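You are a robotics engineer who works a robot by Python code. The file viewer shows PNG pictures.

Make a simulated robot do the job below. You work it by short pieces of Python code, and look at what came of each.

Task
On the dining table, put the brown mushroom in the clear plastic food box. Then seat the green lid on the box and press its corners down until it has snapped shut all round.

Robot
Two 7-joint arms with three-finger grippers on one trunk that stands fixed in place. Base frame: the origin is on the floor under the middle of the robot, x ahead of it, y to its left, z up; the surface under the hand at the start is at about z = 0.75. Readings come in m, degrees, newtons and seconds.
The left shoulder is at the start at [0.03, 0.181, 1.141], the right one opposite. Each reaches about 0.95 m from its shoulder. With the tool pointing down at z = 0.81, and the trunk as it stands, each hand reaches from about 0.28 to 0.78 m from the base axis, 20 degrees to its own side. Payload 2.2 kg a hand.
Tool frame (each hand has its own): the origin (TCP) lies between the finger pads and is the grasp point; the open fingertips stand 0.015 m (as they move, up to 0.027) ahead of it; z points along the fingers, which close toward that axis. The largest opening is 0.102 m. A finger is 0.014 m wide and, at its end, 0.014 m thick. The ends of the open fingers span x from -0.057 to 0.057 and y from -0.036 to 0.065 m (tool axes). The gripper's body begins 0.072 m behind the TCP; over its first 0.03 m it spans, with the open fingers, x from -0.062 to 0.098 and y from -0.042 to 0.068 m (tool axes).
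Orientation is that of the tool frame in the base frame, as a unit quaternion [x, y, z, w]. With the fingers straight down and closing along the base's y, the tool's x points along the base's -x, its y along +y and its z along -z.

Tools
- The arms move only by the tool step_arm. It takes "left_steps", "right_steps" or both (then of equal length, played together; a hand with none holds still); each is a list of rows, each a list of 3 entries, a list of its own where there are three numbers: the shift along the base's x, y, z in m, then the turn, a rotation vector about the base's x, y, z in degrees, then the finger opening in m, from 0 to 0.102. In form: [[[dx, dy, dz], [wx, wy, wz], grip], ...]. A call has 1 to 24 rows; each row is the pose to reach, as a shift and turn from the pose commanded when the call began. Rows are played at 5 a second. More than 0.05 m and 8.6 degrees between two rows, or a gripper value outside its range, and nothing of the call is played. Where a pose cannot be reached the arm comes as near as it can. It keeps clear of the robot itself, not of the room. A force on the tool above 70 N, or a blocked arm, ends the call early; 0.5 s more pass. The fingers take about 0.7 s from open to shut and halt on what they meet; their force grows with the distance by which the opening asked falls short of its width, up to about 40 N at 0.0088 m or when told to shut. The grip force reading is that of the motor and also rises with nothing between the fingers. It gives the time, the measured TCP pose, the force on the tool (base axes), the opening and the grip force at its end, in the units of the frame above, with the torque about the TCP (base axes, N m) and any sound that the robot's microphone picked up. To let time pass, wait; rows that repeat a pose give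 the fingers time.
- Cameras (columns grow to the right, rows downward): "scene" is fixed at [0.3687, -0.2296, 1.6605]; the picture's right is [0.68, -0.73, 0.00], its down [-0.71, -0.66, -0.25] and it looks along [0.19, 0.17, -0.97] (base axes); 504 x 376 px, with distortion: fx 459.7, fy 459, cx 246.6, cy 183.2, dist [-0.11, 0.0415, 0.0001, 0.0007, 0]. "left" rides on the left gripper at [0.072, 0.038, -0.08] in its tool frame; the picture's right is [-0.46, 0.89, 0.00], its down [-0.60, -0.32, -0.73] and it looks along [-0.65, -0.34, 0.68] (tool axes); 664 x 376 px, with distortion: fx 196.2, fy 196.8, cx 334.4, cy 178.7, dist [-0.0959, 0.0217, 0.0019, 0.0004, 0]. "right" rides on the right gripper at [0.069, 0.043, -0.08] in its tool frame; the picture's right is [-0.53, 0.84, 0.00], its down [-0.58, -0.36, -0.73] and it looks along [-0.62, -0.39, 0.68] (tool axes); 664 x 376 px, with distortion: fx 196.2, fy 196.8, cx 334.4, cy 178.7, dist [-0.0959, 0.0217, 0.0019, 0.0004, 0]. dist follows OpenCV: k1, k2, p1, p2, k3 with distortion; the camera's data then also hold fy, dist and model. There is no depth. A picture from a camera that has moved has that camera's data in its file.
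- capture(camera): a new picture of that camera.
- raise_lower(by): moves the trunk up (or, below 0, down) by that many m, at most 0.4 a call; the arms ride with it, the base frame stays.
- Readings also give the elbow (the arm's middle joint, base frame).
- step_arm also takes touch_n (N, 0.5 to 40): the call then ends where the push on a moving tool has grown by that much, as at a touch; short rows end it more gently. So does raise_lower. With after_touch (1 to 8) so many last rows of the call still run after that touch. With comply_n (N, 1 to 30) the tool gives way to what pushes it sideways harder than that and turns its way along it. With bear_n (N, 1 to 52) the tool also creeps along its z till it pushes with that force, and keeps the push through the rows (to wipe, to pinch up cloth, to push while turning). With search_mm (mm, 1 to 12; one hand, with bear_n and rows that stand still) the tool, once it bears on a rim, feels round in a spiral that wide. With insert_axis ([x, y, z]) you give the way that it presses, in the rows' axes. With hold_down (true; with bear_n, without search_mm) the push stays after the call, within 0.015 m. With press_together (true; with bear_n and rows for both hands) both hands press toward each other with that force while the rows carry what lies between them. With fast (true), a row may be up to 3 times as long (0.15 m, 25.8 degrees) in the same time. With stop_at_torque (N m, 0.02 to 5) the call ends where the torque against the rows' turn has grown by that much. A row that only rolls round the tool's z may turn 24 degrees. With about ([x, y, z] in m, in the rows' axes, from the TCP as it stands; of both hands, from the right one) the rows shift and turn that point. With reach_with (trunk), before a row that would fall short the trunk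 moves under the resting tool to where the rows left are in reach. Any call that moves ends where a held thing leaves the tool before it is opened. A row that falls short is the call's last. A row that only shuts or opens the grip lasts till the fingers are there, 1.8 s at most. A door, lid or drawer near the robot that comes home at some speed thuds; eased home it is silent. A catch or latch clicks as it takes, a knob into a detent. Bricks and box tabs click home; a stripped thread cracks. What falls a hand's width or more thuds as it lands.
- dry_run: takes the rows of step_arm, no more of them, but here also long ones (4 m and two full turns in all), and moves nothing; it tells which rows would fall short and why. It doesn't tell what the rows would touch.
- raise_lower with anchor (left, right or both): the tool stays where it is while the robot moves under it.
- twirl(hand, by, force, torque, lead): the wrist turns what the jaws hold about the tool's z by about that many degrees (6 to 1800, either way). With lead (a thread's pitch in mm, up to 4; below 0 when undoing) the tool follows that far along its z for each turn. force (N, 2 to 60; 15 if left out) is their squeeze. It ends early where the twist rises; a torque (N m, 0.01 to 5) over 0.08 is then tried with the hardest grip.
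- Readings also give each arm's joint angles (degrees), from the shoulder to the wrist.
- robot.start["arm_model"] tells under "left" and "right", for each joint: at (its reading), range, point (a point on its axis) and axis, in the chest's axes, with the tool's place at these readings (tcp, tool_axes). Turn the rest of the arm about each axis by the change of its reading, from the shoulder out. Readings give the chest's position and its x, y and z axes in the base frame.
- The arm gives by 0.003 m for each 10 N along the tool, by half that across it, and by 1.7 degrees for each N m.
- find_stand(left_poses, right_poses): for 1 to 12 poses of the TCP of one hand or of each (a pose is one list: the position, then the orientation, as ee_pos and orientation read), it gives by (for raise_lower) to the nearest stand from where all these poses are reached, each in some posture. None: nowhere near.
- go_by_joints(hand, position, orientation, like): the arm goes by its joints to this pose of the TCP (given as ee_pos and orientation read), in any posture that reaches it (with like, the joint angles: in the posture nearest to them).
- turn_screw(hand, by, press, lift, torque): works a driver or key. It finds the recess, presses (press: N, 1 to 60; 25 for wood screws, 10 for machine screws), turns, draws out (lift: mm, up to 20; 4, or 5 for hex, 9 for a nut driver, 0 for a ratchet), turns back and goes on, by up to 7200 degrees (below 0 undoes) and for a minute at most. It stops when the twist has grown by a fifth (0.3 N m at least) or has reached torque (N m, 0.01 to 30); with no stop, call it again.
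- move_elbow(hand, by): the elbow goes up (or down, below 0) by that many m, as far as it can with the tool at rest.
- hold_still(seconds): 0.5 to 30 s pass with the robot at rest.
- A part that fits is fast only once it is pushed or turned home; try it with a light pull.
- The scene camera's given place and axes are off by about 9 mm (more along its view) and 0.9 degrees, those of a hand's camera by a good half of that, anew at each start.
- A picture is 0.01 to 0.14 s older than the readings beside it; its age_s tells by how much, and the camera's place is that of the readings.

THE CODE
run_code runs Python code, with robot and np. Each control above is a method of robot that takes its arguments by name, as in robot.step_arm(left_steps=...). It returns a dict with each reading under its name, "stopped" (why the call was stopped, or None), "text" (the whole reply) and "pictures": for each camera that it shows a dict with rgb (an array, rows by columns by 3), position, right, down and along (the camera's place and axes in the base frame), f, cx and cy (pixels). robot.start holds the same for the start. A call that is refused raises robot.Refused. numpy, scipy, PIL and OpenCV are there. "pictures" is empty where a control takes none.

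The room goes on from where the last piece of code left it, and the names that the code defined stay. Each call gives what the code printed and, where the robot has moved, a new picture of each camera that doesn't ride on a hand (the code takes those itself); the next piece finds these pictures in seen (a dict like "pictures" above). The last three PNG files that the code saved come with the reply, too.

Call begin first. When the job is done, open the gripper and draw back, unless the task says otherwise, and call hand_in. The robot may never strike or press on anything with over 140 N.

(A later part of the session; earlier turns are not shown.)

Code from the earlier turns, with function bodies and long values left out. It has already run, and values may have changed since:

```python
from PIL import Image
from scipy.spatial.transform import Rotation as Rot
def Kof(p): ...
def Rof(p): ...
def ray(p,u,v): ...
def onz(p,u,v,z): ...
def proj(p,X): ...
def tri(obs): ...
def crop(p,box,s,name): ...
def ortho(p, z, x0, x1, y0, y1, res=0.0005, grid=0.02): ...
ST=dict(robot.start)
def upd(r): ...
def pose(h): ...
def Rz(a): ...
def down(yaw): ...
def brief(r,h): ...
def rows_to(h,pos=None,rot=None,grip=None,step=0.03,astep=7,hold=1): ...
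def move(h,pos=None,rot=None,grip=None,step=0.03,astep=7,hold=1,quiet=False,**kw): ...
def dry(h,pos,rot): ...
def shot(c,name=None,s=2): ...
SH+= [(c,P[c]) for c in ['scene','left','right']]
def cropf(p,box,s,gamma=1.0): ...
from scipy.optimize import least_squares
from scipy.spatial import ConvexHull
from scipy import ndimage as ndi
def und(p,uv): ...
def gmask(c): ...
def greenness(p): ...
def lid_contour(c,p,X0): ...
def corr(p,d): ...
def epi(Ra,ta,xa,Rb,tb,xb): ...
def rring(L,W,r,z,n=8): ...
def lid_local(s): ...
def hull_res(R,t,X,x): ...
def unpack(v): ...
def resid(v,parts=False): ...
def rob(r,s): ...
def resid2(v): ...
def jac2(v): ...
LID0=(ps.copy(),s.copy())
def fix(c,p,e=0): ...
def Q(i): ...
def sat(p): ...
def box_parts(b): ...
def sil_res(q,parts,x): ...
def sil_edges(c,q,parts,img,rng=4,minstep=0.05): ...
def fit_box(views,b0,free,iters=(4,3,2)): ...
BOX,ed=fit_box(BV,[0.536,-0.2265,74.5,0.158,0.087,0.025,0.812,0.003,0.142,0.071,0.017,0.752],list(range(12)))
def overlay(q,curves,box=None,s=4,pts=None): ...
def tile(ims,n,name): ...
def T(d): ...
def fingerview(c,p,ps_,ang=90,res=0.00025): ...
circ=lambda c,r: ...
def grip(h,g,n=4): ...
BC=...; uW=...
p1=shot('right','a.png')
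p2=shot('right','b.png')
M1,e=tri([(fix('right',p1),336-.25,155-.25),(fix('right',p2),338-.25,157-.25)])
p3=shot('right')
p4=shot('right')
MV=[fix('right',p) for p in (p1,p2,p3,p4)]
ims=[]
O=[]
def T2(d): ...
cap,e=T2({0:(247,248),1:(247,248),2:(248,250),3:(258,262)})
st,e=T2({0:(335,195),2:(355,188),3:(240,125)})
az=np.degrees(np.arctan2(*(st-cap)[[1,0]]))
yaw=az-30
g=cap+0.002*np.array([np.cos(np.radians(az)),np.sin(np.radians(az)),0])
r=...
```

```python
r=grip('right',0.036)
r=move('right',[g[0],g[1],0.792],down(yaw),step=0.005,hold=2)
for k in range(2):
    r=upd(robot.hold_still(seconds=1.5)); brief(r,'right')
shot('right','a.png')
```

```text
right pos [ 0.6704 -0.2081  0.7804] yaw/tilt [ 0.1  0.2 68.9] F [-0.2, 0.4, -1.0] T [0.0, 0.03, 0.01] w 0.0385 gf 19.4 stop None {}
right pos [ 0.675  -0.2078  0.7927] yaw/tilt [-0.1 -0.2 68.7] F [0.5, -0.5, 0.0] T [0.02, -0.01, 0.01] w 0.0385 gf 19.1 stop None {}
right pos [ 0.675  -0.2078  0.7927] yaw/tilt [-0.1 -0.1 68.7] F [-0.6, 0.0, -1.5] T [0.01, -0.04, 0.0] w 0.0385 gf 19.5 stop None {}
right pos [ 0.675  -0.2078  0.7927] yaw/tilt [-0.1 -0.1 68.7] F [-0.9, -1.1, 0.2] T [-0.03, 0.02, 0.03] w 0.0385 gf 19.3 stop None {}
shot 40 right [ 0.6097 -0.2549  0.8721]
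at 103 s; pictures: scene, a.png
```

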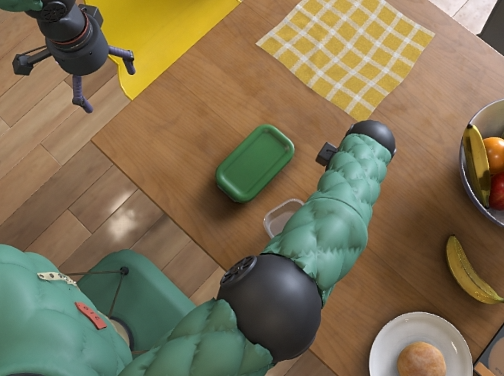

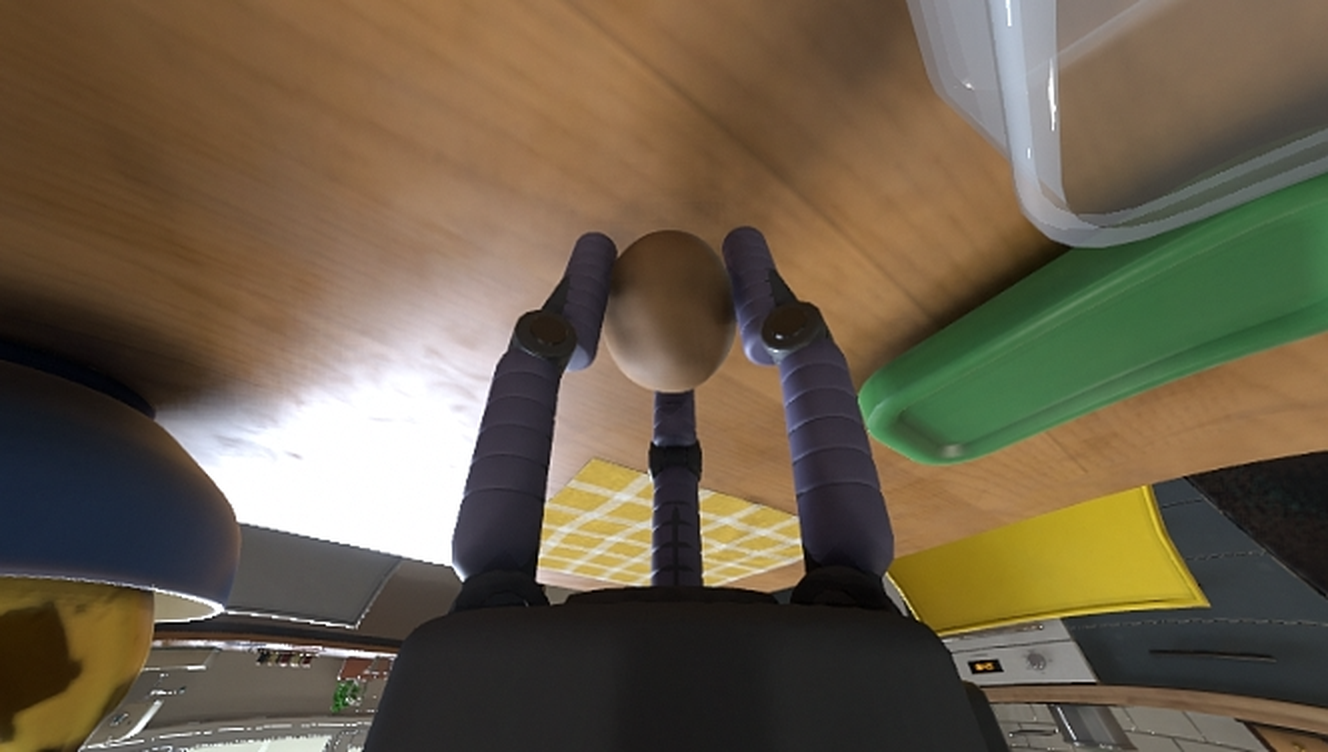

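```python
r=move('right',[g[0],g[1],0.853],down(75),step=0.01)
assert not r['stopped']
tgt=BC-0.0065*uW
r=move('right',tgt+[0,0,0.853],down(75),step=0.012,hold=2)
assert not r['stopped']
r=move('right',tgt+[0,0,0.835],down(75),step=0.008,hold=2)
p=shot('right'); pa=box_parts(BOX)
Image.fromarray(overlay(fix('right',p),[pa[0][:40],pa[1][:40]],box=(160,0,500,260),s=4)).save('a.png')
```

```text
right pos [ 0.6731 -0.2072  0.8528] yaw/tilt [-0.1 -0.1 75.2] F [-0.7, -0.4, 0.7] T [0.04, 0.02, 0.01] w 0.0385 gf 18.7 stop None {}
right pos [ 0.5436 -0.2278  0.8549] yaw/tilt [ 0.4 -0.2 75.2] F [0.5, -0.7, -0.5] T [0.04, 0.0, 0.0] w 0.0385 gf 18.8 stop None {}
right pos [ 0.5414 -0.2289  0.8344] yaw/tilt [-0.2  0.4 74.9] F [-0.2, -0.7, 1.0] T [-0.01, 0.01, 0.02] w 0.0385 gf 18.8 stop None {}
shot 41 right [ 0.4814 -0.2823  0.9138]
at 110 s; pictures: scene, a.png
```

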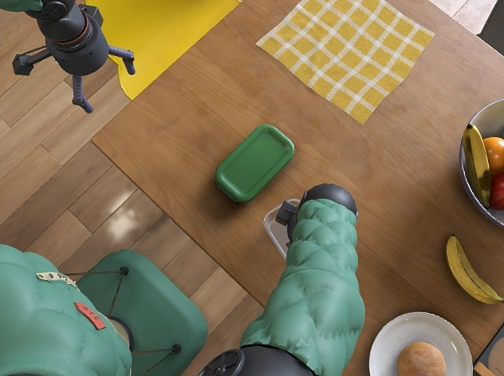

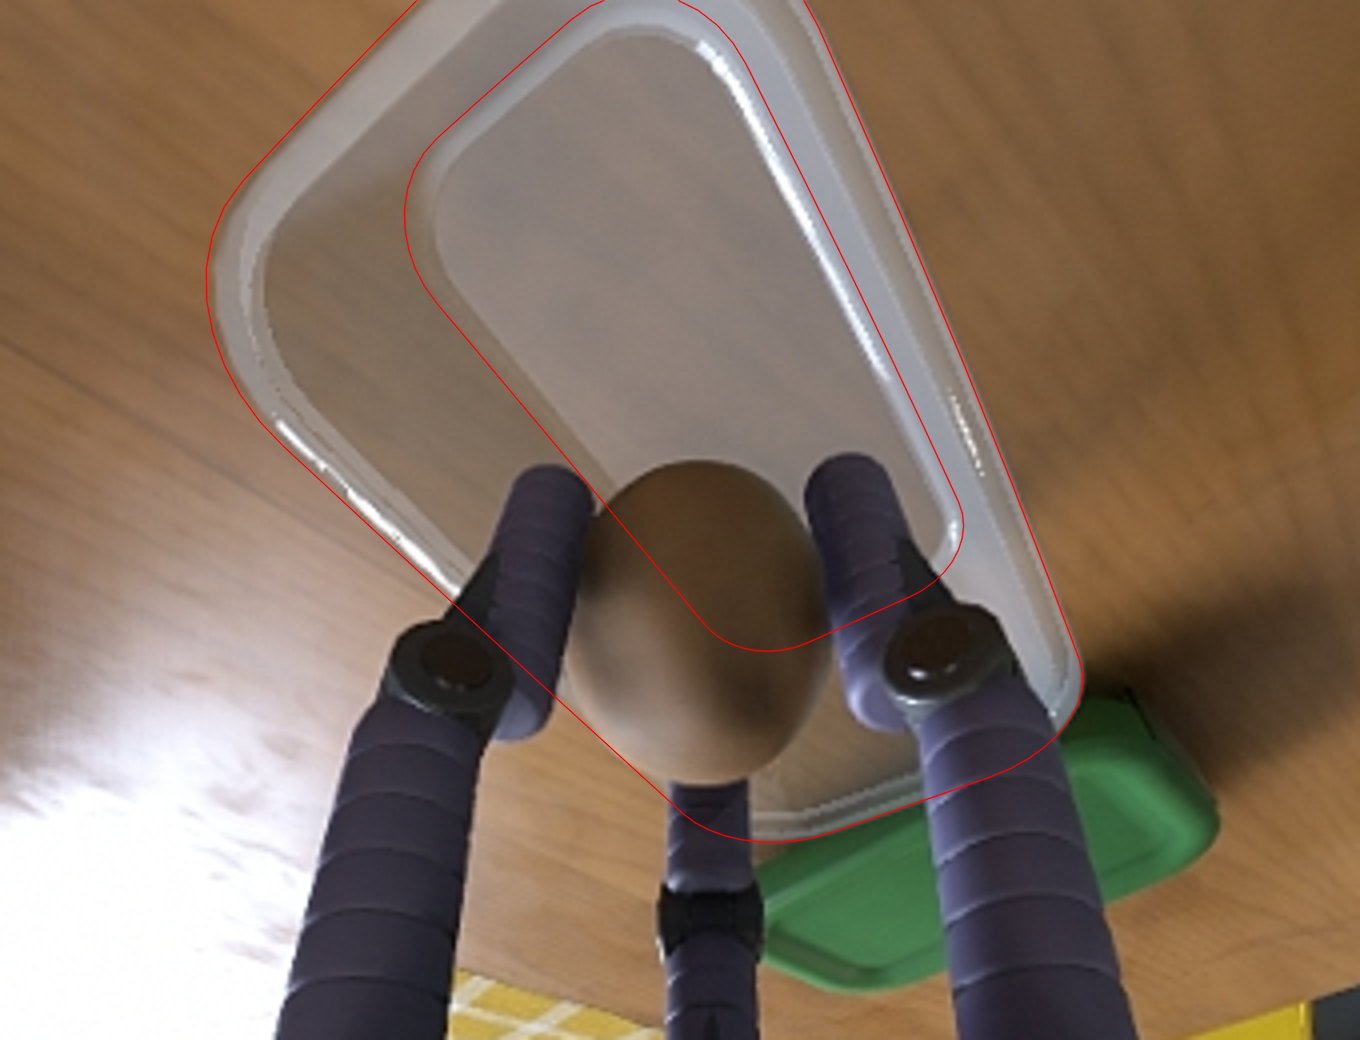

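```python
r=move('right',tgt+[0,0,0.80],down(75),step=0.005,touch_n=3,hold=2)
if not r['stopped']:
    r=move('right',tgt+[0,0,0.781],down(75),step=0.0025,touch_n=2.5,hold=2)
p=shot('right')
Image.fromarray(overlay(fix('right',p),[pa[0][:40],pa[1][:40]],box=(100,0,560,300),s=3)).save('a.png')
```

```text
right pos [ 0.5428 -0.2284  0.7997] yaw/tilt [-0.1  0.  74.7] F [0.2, -0.2, -0.1] T [-0.02, -0.03, 0.03] w 0.0385 gf 18.8 stop None {}
right pos [ 0.5419 -0.2268  0.7853] yaw/tilt [-0.1  0.1 75.1] F [0.2, -0.2, -0.2] T [0.02, -0.02, 0.0] w 0.0385 gf 18.6 stop stopped in row 9 (right hand): the force on the tool changed by as much as was asked; the commanded pose now lies on the row's line, as far along as the tool got {}
shot 42 right [ 0.4837 -0.2818  0.8644]
at 114 s; pictures: scene, a.png
```

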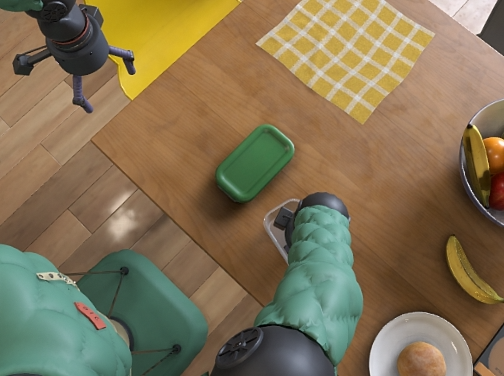

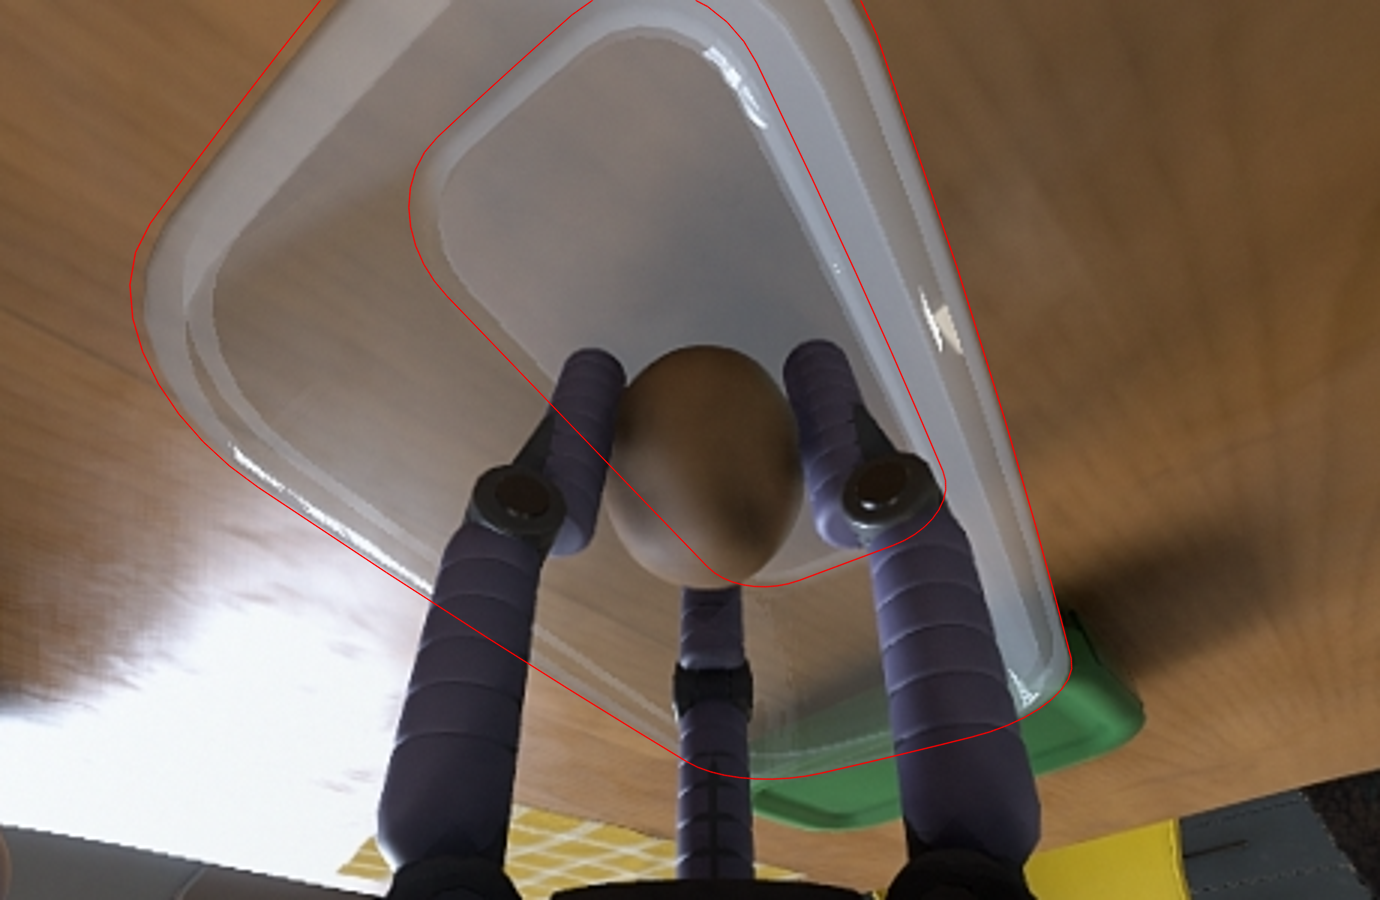

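```python
r=grip('right',0.049)
shot('right','a.png')
p0,_=pose('right')
r=move('right',[p0[0],p0[1],0.81],down(75),step=0.004)
shot('right','b.png')
r=move('right',[p0[0],p0[1],0.86],down(75),step=0.008)
p=shot('right')
Image.fromarray(overlay(fix('right',p),[pa[0][:40],pa[1][:40]],box=(100,0,560,300),s=3)).save('c.png')
```

```text
right pos [ 0.5422 -0.2267  0.7851] yaw/tilt [ 0.   0.1 75.1] F [0.2, -0.6, -0.1] T [-0.01, -0.04, -0.01] w 0.0463 gf 0.1 stop None {}
shot 43 right [ 0.4841 -0.2818  0.8642]
right pos [ 0.5429 -0.2275  0.8084] yaw/tilt [-0.1  0.1 75.1] F [0.1, 0.4, 0.1] T [-0.02, 0.0, 0.0] w 0.0463 gf 0.1 stop None {}
shot 44 right [ 0.4829 -0.282   0.8878]
right pos [ 0.5427 -0.2277  0.8607] yaw/tilt [ 0.   0.2 74.7] F [0.6, -0.8, 0.3] T [0.03, -0.02, 0.0] w 0.0463 gf 0.0 stop None {}
shot 45 right [ 0.4824 -0.2813  0.94  ]
at 119 s; pictures: scene, a.png, b.png, c.png
```

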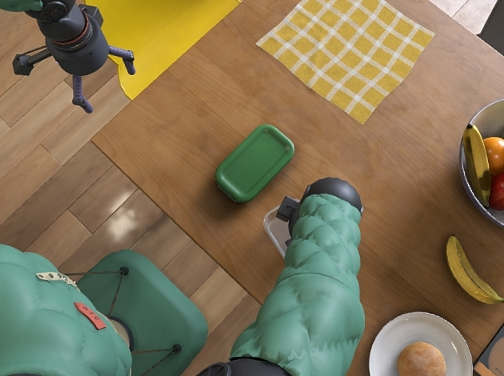

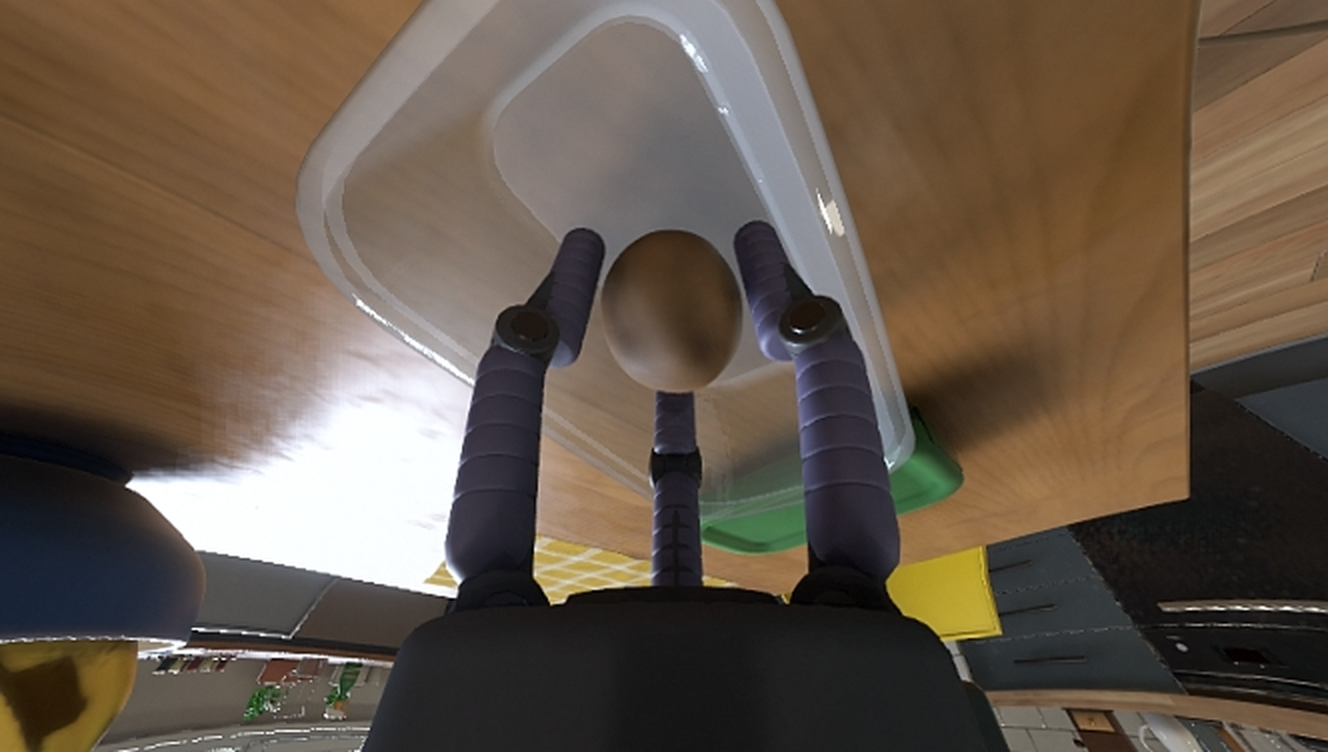

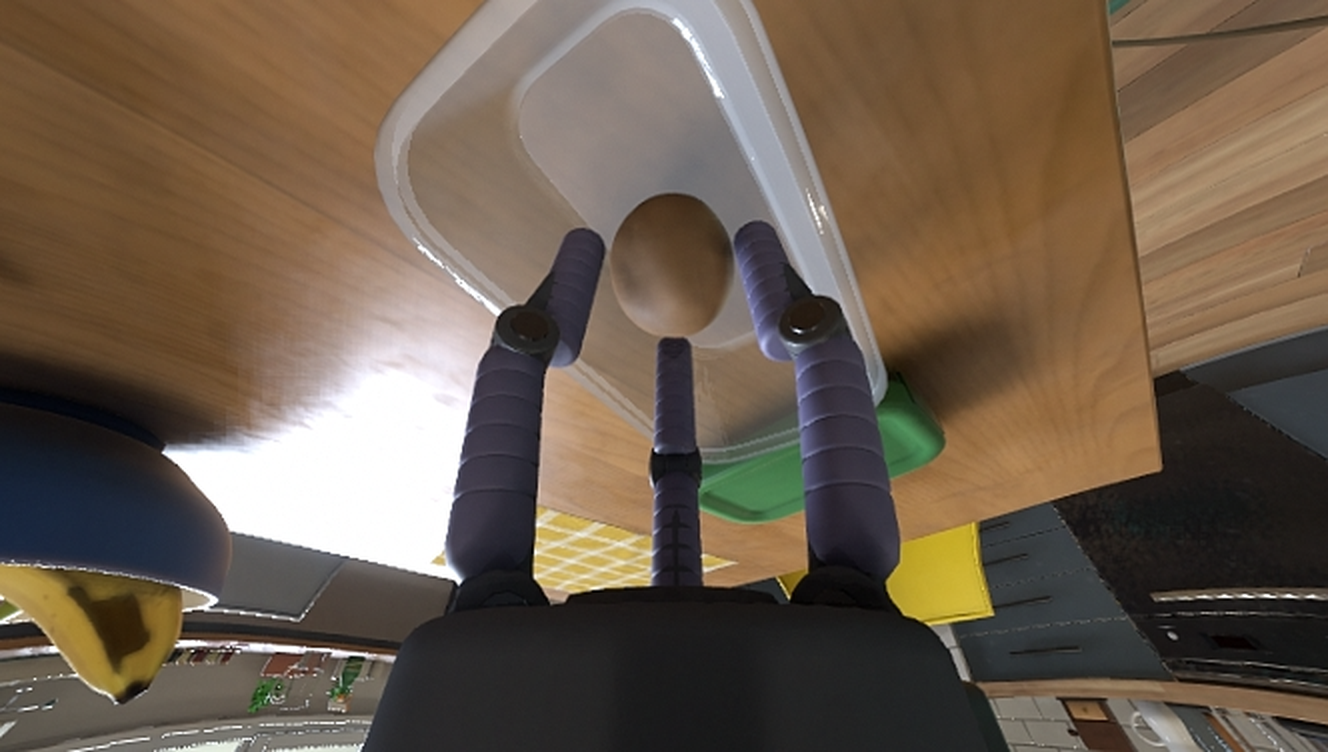

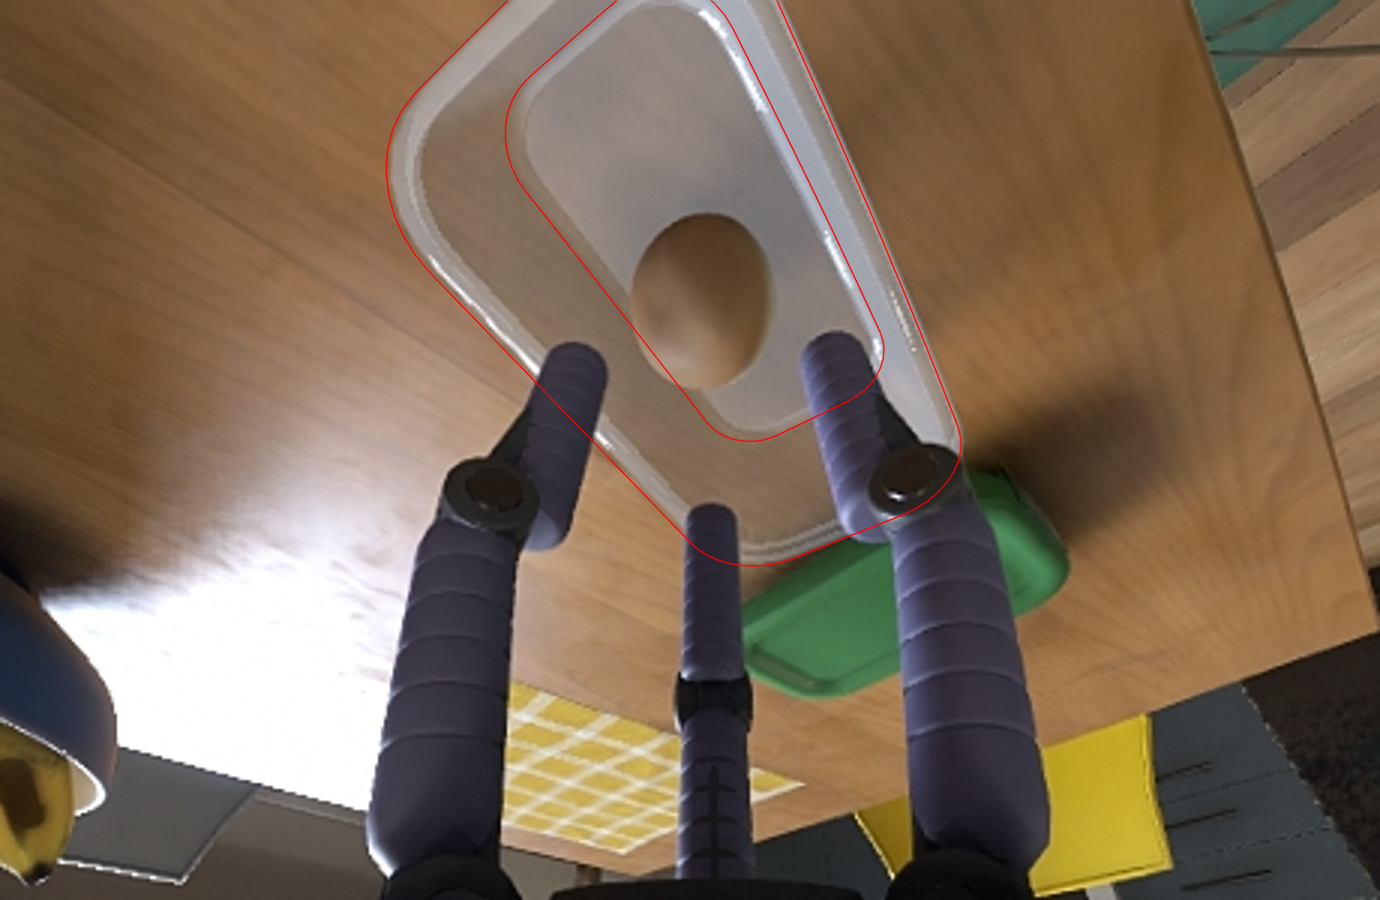

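```python
move('right',[0.50,-0.36,0.93],down(0))
move('left',[0.60,0.06,0.83],down(0),grip=0.0)
def probe(h,x,y,z0,z1,yaw=0,tn=2.5):
    move(h,[x,y,z0],down(yaw),quiet=True,step=0.015)
    r=move(h,[x,y,z1],down(yaw),step=0.0015,touch_n=tn,hold=1)
    z=r[h+'_ee_pos'][2]
    move(h,[x,y,z0],down(yaw),quiet=True,step=0.01)
    return z
zt=probe('left',0.60,0.06,0.79,0.77)
move('left',[0.60,0.06,0.815],down(0),quiet=True)
zc=probe('left',0.60,-0.05,0.812,0.785)
zr=probe('left',0.60,-0.05+0.04,0.812,0.785)
print(zt,zc-zt,zr-zt)
shot('left','a.png')
```

```text
right pos [ 0.4985 -0.3596  0.9302] yaw/tilt [-0.2 -0.5  0.1] F [-0.7, 0.4, -0.8] T [0.0, -0.01, 0.03] w 0.0463 gf 0.0 stop None {}
left pos [0.6009 0.06   0.8302] yaw/tilt [0.2 0.  0.3] F [-0.9, 1.6, -0.1] T [-0.06, 0.0, 0.01] w 0.0 gf 40.2 stop None {}
left pos [0.6005 0.0609 0.7763] yaw/tilt [-0.2  0.1 -0.1] F [0.3, 0.4, 0.3] T [0.0, 0.02, 0.0] w 0.0 gf 39.9 stop stopped in row 12 (left hand): the force on the tool changed by as much as was asked; the commanded pose now lies on the row's line, as far along as the tool got {}
left pos [ 0.5997 -0.0503  0.7982] yaw/tilt [-0.3  0.1 -0.1] F [0.8, 0.1, -0.8] T [-0.03, 0.0, 0.01] w 0.0 gf 40.0 stop stopped in row 13 (left hand): the force on the tool changed by as much as was asked; the commanded pose now lies on the row's line, as far along as the tool got {}
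left pos [ 0.6001 -0.0102  0.8011] yaw/tilt [0.  0.  0.3] F [-0.4, -1.1, 0.7] T [0.04, -0.02, 0.01] w 0.0 gf 39.7 stop stopped in row 10 (left hand): the force on the tool changed by as much as was asked; the commanded pose now lies on the row's line, as far along as the tool got {}
0.7763 0.02190000000000003 0.024800000000000044
shot 46 left [0.5267 0.0274 0.8933]
at 141 s; pictures: scene, a.png
```

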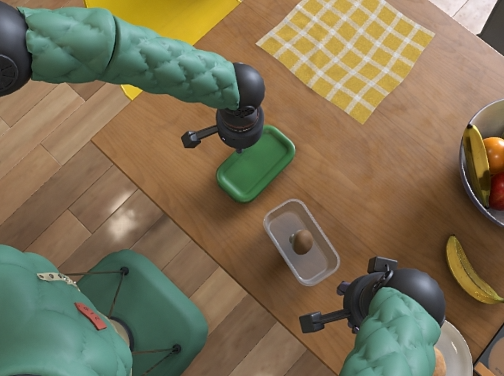

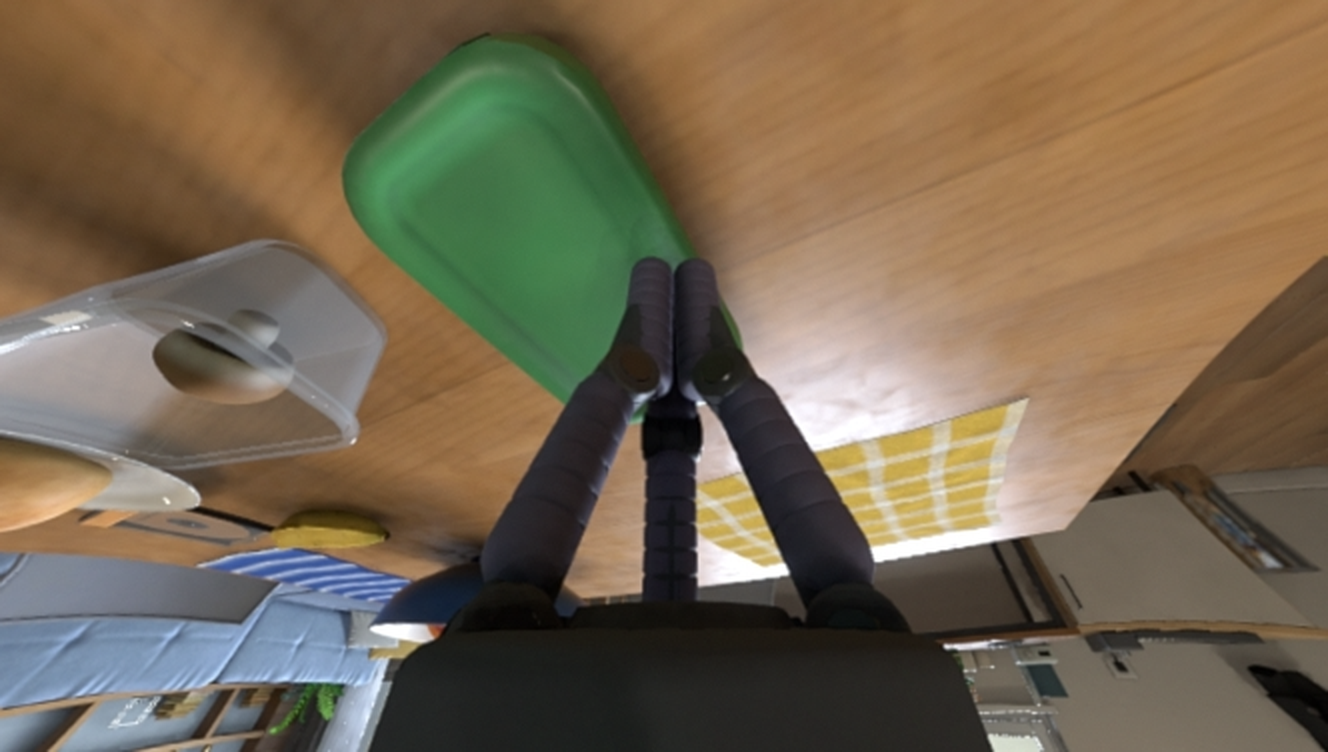

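```python
def hands_for(c,yaw,a,z):
    u=Rz(yaw).apply([1,0,0]); c=np.array([c[0],c[1],z])
    return {'left':(c+a*u,down(yaw-90)),'right':(c-a*u,down(yaw+90))}
def P7(t): return list(map(float,np.r_[t[0],t[1].as_quat()]))
Hs=[hands_for([0.60,-0.05],0,0.12,0.775),hands_for([0.60,-0.05],0,0.106,0.85),hands_for([0.57,-0.13],37,0.106,0.85),hands_for(BC,75,0.106,0.85),hands_for(BC,75,0.12,0.81)]
print(robot.find_stand(left_poses=[P7(h['left']) for h in Hs],right_poses=[P7(h['right']) for h in Hs])['text'])
H=hands_for([0.60,-0.05],0,0.124,0.85)
move('left',[0.62,-0.01,0.85],down(0),grip=0.088)
dry('left',*H['left'])
move('left',*H['left'],hold=2)
dry('right',*H['right'])
move('right',H['right'][0]+[0,-0.05,0.03],H['right'][1],grip=0.088)
move('right',*H['right'],hold=2)
print(ST['text'])
pl=shot('left','a.png'); pr=shot('right','b.png')
```

```text
by: None
left pos [ 0.6202 -0.0102  0.8505] yaw/tilt [ 0.1  0.  -0.1] F [0.5, 0.3, 1.0] T [0.0, 0.01, 0.0] w 0.0861 gf 0.0 stop None {}
left hand would fall short: row 4 (row 4: the arm is stretched; short by 0.008 m and 5.0 degrees; no clear posture reaches the last pose from here; it does with the tool turned by [0.0, -30.0, 0.0] degrees about the base axes; with reach_with the robot looks for a place from which the rows are in reach)
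left pos [ 0.7194 -0.0483  0.8492] yaw/tilt [  0.    0.3 -84.6] F [0.6, 0.5, -0.8] T [-0.02, -0.01, 0.03] w 0.0861 gf 0.1 stop None {}
every row is in reach
right pos [ 0.477  -0.0984  0.8809] yaw/tilt [ 0.   0.1 90. ] F [-0.9, -0.1, -0.8] T [0.01, 0.01, 0.0] w 0.0862 gf 0.1 stop None {}
right pos [ 0.4753 -0.0495  0.8512] yaw/tilt [ 0.1 -0.5 89.9] F [-0.6, 0.0, 0.2] T [0.03, -0.03, -0.01] w 0.0862 gf 0.1 stop None {}
clock: 150.3
left_ee_pos: [0.7192, -0.0483, 0.8492]
left_orientation: [0.672, 0.74, 0.0, -0.002]
left_force: [0.4, 0.4, 1.2]
left_mean force: [-0.03, -0.29, 0.61]
left_wrist_torque: [-0.02, 0.0, 0.0]
left_gripper_width: 0.0861
left_grip_force: 0.1
left_joint angles: [-15.8, 103.1, -11.5, 13.2, -19.6, 81.6, -64.7]
left_elbow: [0.3856, 0.0579, 1.0968]
right_ee_pos: [0.4753, -0.0495, 0.8512]
right_orientation: [-0.707, 0.708, 0.001, 0.004]
right_force: [-0.6, 0.0, 0.2]
right_mean force: [0.52, 0.57, -0.55]
right_wrist_torque: [0.03, -0.03, -0.01]
right_gripper_width: 0.0862
right_grip_force: 0.1
right_joint angles: [-13.1, 32.7, 31.9, 93.4, -38.4, 32.3, -42.4]
right_elbow: [0.3102, -0.1906, 1.3569]
right joints allow a turn about the tool's z of: [220.0, -130.0]
trunk travel left (down, up): [-0.226, 0.314]
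chest position: [0.0055, -0.0006, 1.1421]
chest axes: [[1.0, -0.0001, -0.0039], [0.0001, 1.0, 0.0007], [0.0039, -0.0007, 1.0]]
shot 47 left [0.7493 0.0266 0.9304]
shot 48 right [ 0.4316 -0.1184  0.9298]
at 150 s; pictures: scene, a.png, b.png
```

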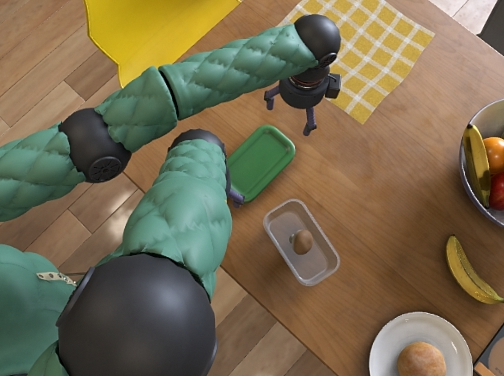

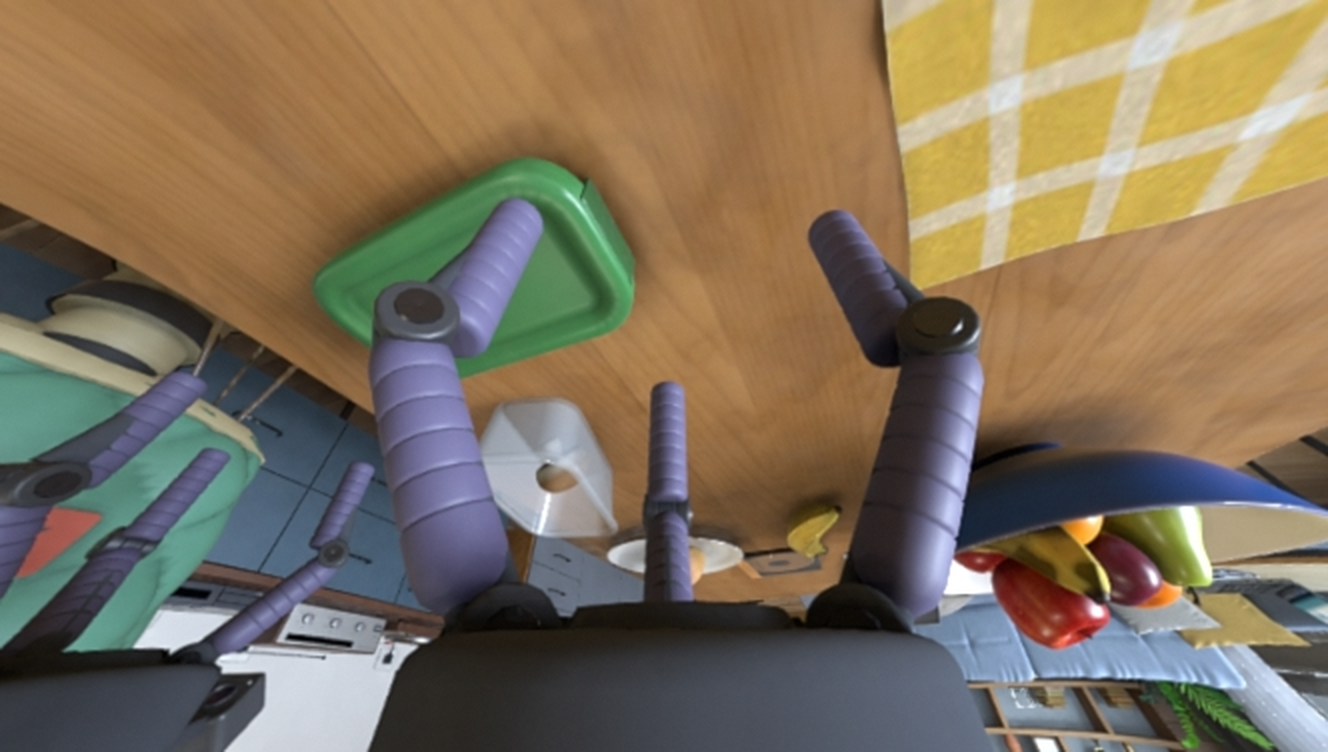

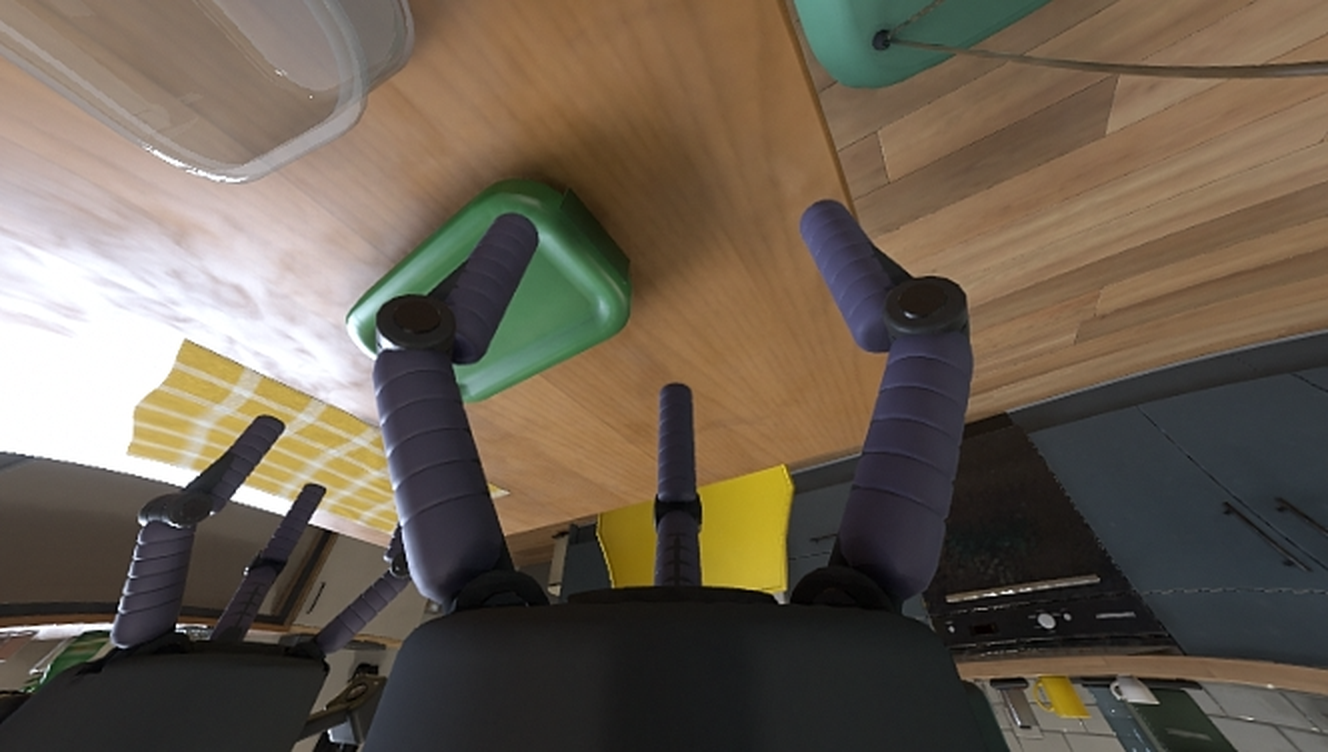

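```python
move('right',[0.45,-0.30,0.92],down(90))
move('left',[0.62,0.0,0.86],down(-60),grip=0.102)
move('left',[0.585,0.0,0.88],down(-62),hold=2)
def lid_pts(ps,tilt=(0,0)):
    X,_=lid_local(list(LID0[1])+[0.025,0.02,0]); return (Rot.from_rotvec([tilt[0],tilt[1],0],degrees=True)*Rz(ps[3])).apply(X)+ps[:3]
def lid_edges(c,q,X,rng=6):
    g=greenness(q); a=q['rgb'].astype(float); out=[]
    cc=(X-q['position'])@Rof(q).T; h=ConvexHull(cc[:,:2]/cc[:,2:]).vertices
    for i,j in zip(h,np.roll(h,-1)):
        ua,ub=proj(q,X[[i,j]]); n=int(round(np.linalg.norm(ub-ua)/2))
        for f in (np.arange(n)+0.5)/max(n,1):
            u0,u1=proj(q,np.array([X[i]*(1-f)+X[j]*f,X[i]*(1-f-0.01)+X[j]*(f+0.01)]))
            d=(u1-u0)/(np.linalg.norm(u1-u0)+1e-12); nx,ny=d[1],-d[0]; u,v=u0
            if u<8 or v<8 or u>g.shape[1]-9 or v>g.shape[0]-9: continue
            ts=np.arange(-rng-3,rng+3.01,0.25); co=[v+ny*ts,u+nx*ts]
            pr=ndi.map_coordinates(g,co,order=1); k=np.argmin(ndi.gaussian_filter1d(pr,2,order=1))
            if k<12 or k>len(ts)-13: continue
            hi,lo=pr[k-12:k-8].mean(),pr[k+9:k+13].mean()
            rb=ndi.map_coordinates(a[...,0]-a[...,2],co,order=1)[k+9:k+13].mean()
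            if hi<12 or hi-lo<25 or rb<3: continue
            seg=pr[k-12:k+13]; m=np.where(seg<(hi+lo)/2)[0][0]
            if m==0: continue
            t=ts[k-12+m-1]+(seg[m-1]-(hi+lo)/2)/(seg[m-1]-seg[m])*0.25
            out.append([u+nx*t,v+ny*t])
    return np.array(out).reshape(-1,2)
def fit_lid(views,p0,free=(0,1,3),iters=(12,6,3)):
    p=np.r_[p0,0,0][:6].astype(float); free=list(free)
    for rng in iters:
        ed=[lid_edges(c,q,lid_pts(p,p[4:]),rng) for c,q in views]; xs=[und(q,e) if len(e) else None for (c,q),e in zip(views,ed)]
        def f(v):
            pp=p.copy(); pp[free]=v; X=lid_pts(pp,pp[4:])
            return np.concatenate([hull_res(Rof(q),q['position'],X,x)*q['f'] for (c,q),x in zip(views,xs) if x is not None])
        so=least_squares(f,p[free],loss='cauchy',f_scale=max(0.4,rng/6),x_scale=np.array([.002,.002,.002,1,1,1])[free]); p[free]=so.x
    print('lid',np.round(p,4),[len(e) for e in ed],np.median(np.abs(so.fun)).round(2)); return p,ed
def look(c): return (c,fix(c,shot(c)))
def lid_curves(p):
    X=lid_pts(p,p[4:]); return [X[:32],X[-32:]]
V=[look('left'),look('scene'),('left',fix('left',pl)),('right',fix('right',pr))]
LP,ed=fit_lid(V,LID0[0])
tile([overlay(q,lid_curves(LP),pts=e,s=3) for (c,q),e in zip(V,ed)],2,'a.png')
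```

```text
right pos [ 0.4488 -0.3004  0.9189] yaw/tilt [ 0.1 -0.  90.2] F [-0.6, -0.1, -1.0] T [0.0, 0.01, 0.0] w 0.0862 gf 0.0 stop None {}
left pos [0.6171 0.0013 0.8597] yaw/tilt [  0.   -0.5 -60. ] F [0.2, -0.7, -1.1] T [-0.01, 0.0, 0.01] w 0.0997 gf 0.0 stop None {}
left pos [5.847e-01 1.000e-04 8.807e-01] yaw/tilt [  0.    0.4 -62. ] F [1.1, 0.1, 0.6] T [0.01, 0.04, -0.03] w 0.0997 gf 0.1 stop None {}
shot 49 left [0.5846 0.0813 0.9618]
shot 50 scene [ 0.3687 -0.2296  1.6605]
lid [ 0.6001 -0.0527  0.7728 -0.3688  0.      0.    ] [191, 123, 170, 126] 0.24
at 155 s; pictures: scene, a.png
```

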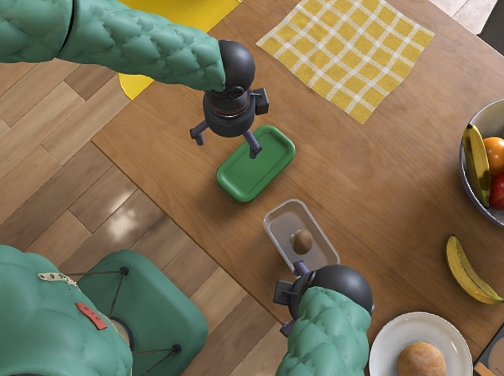

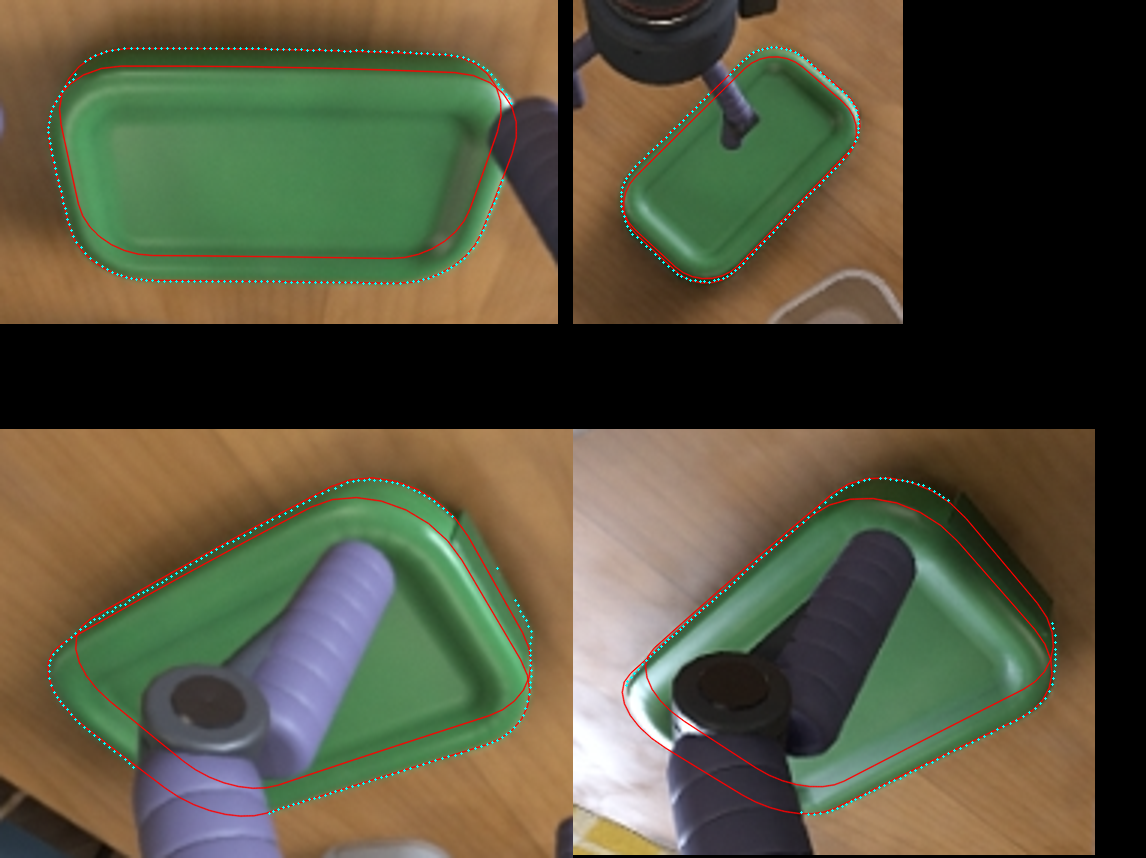

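```python
c=np.array([LP[0],LP[1]+0.029,0])
move('left',c+[0,0,0.81],down(0),hold=2)
r=move('left',c+[0,0,0.78],down(0),step=0.003,touch_n=2.5)
shot('left','a.png')
assert r['stopped']
d=np.array([-0.04,0.10,0]); n=14
rows=[[[0,0,0],[0,0,0],0.102]]*3+[[list(d*i/n),[0,0,0],0.102] for i in range(1,n+1)]
r=upd(robot.step_arm(left_steps=rows,bear_n=4)); brief(r,'left'); print(r['text'][:600])
shot('left','b.png')
```

```text
left pos [ 0.6009 -0.0239  0.8095] yaw/tilt [-0.1  0.1  0. ] F [-0.8, -0.3, 1.0] T [-0.01, 0.0, 0.01] w 0.0997 gf 0.1 stop None {}
left pos [ 0.5994 -0.0239  0.7875] yaw/tilt [-0.2  0.1 -0.1] F [0.1, -1.0, -0.2] T [0.01, 0.01, 0.04] w 0.0997 gf 0.1 stop stopped in row 10 (left hand): the force on the tool changed by as much as was asked; the commanded pose now lies on the row's line, as far along as the tool got {}
shot 51 left [0.5271 0.0134 0.8686]
left pos [0.5606 0.0764 0.786 ] yaw/tilt [-0.3 -0.1  0.2] F [0.3, -1.7, 4.6] T [-0.2, 0.21, 0.07] w 0.0997 gf 0.2 stop None {}
clock: 164.2
left_ee_pos: [0.5606, 0.0764, 0.786]
left_orientation: [-0.002, 1.0, -0.003, 0.001]
left_force: [0.3, -1.7, 4.6]
left_wrist_torque: [-0.2, 0.21, 0.07]
left_gripper_width: 0.0997
left_grip_force: 0.2
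left_joint angles: [-6.1, 49.9, 23.0, 78.9, -35.5, 35.3, 36.7]
left_elbow: [0.361, 0.194, 1.2807]
right_ee_pos: [0.4496, -0.3018, 0.919]
right_orientation: [0.708, -0.706, 0.001, 0.002]
right_force: [0.5, 1.0, 0.6]
right_wrist_torque: [0.01, 0.0, -0.03]
right_gripper_width: 0.0862
right_grip_force: 0.1
right_joint angles: [14.3, 17.1, 18.4, 108.4, -34.9, 35.9, -75.9]
right_elbow: [0.21
shot 52 left [0.4873 0.1135 0.8683]
at 164 s; pictures: scene, a.png, b.png
```

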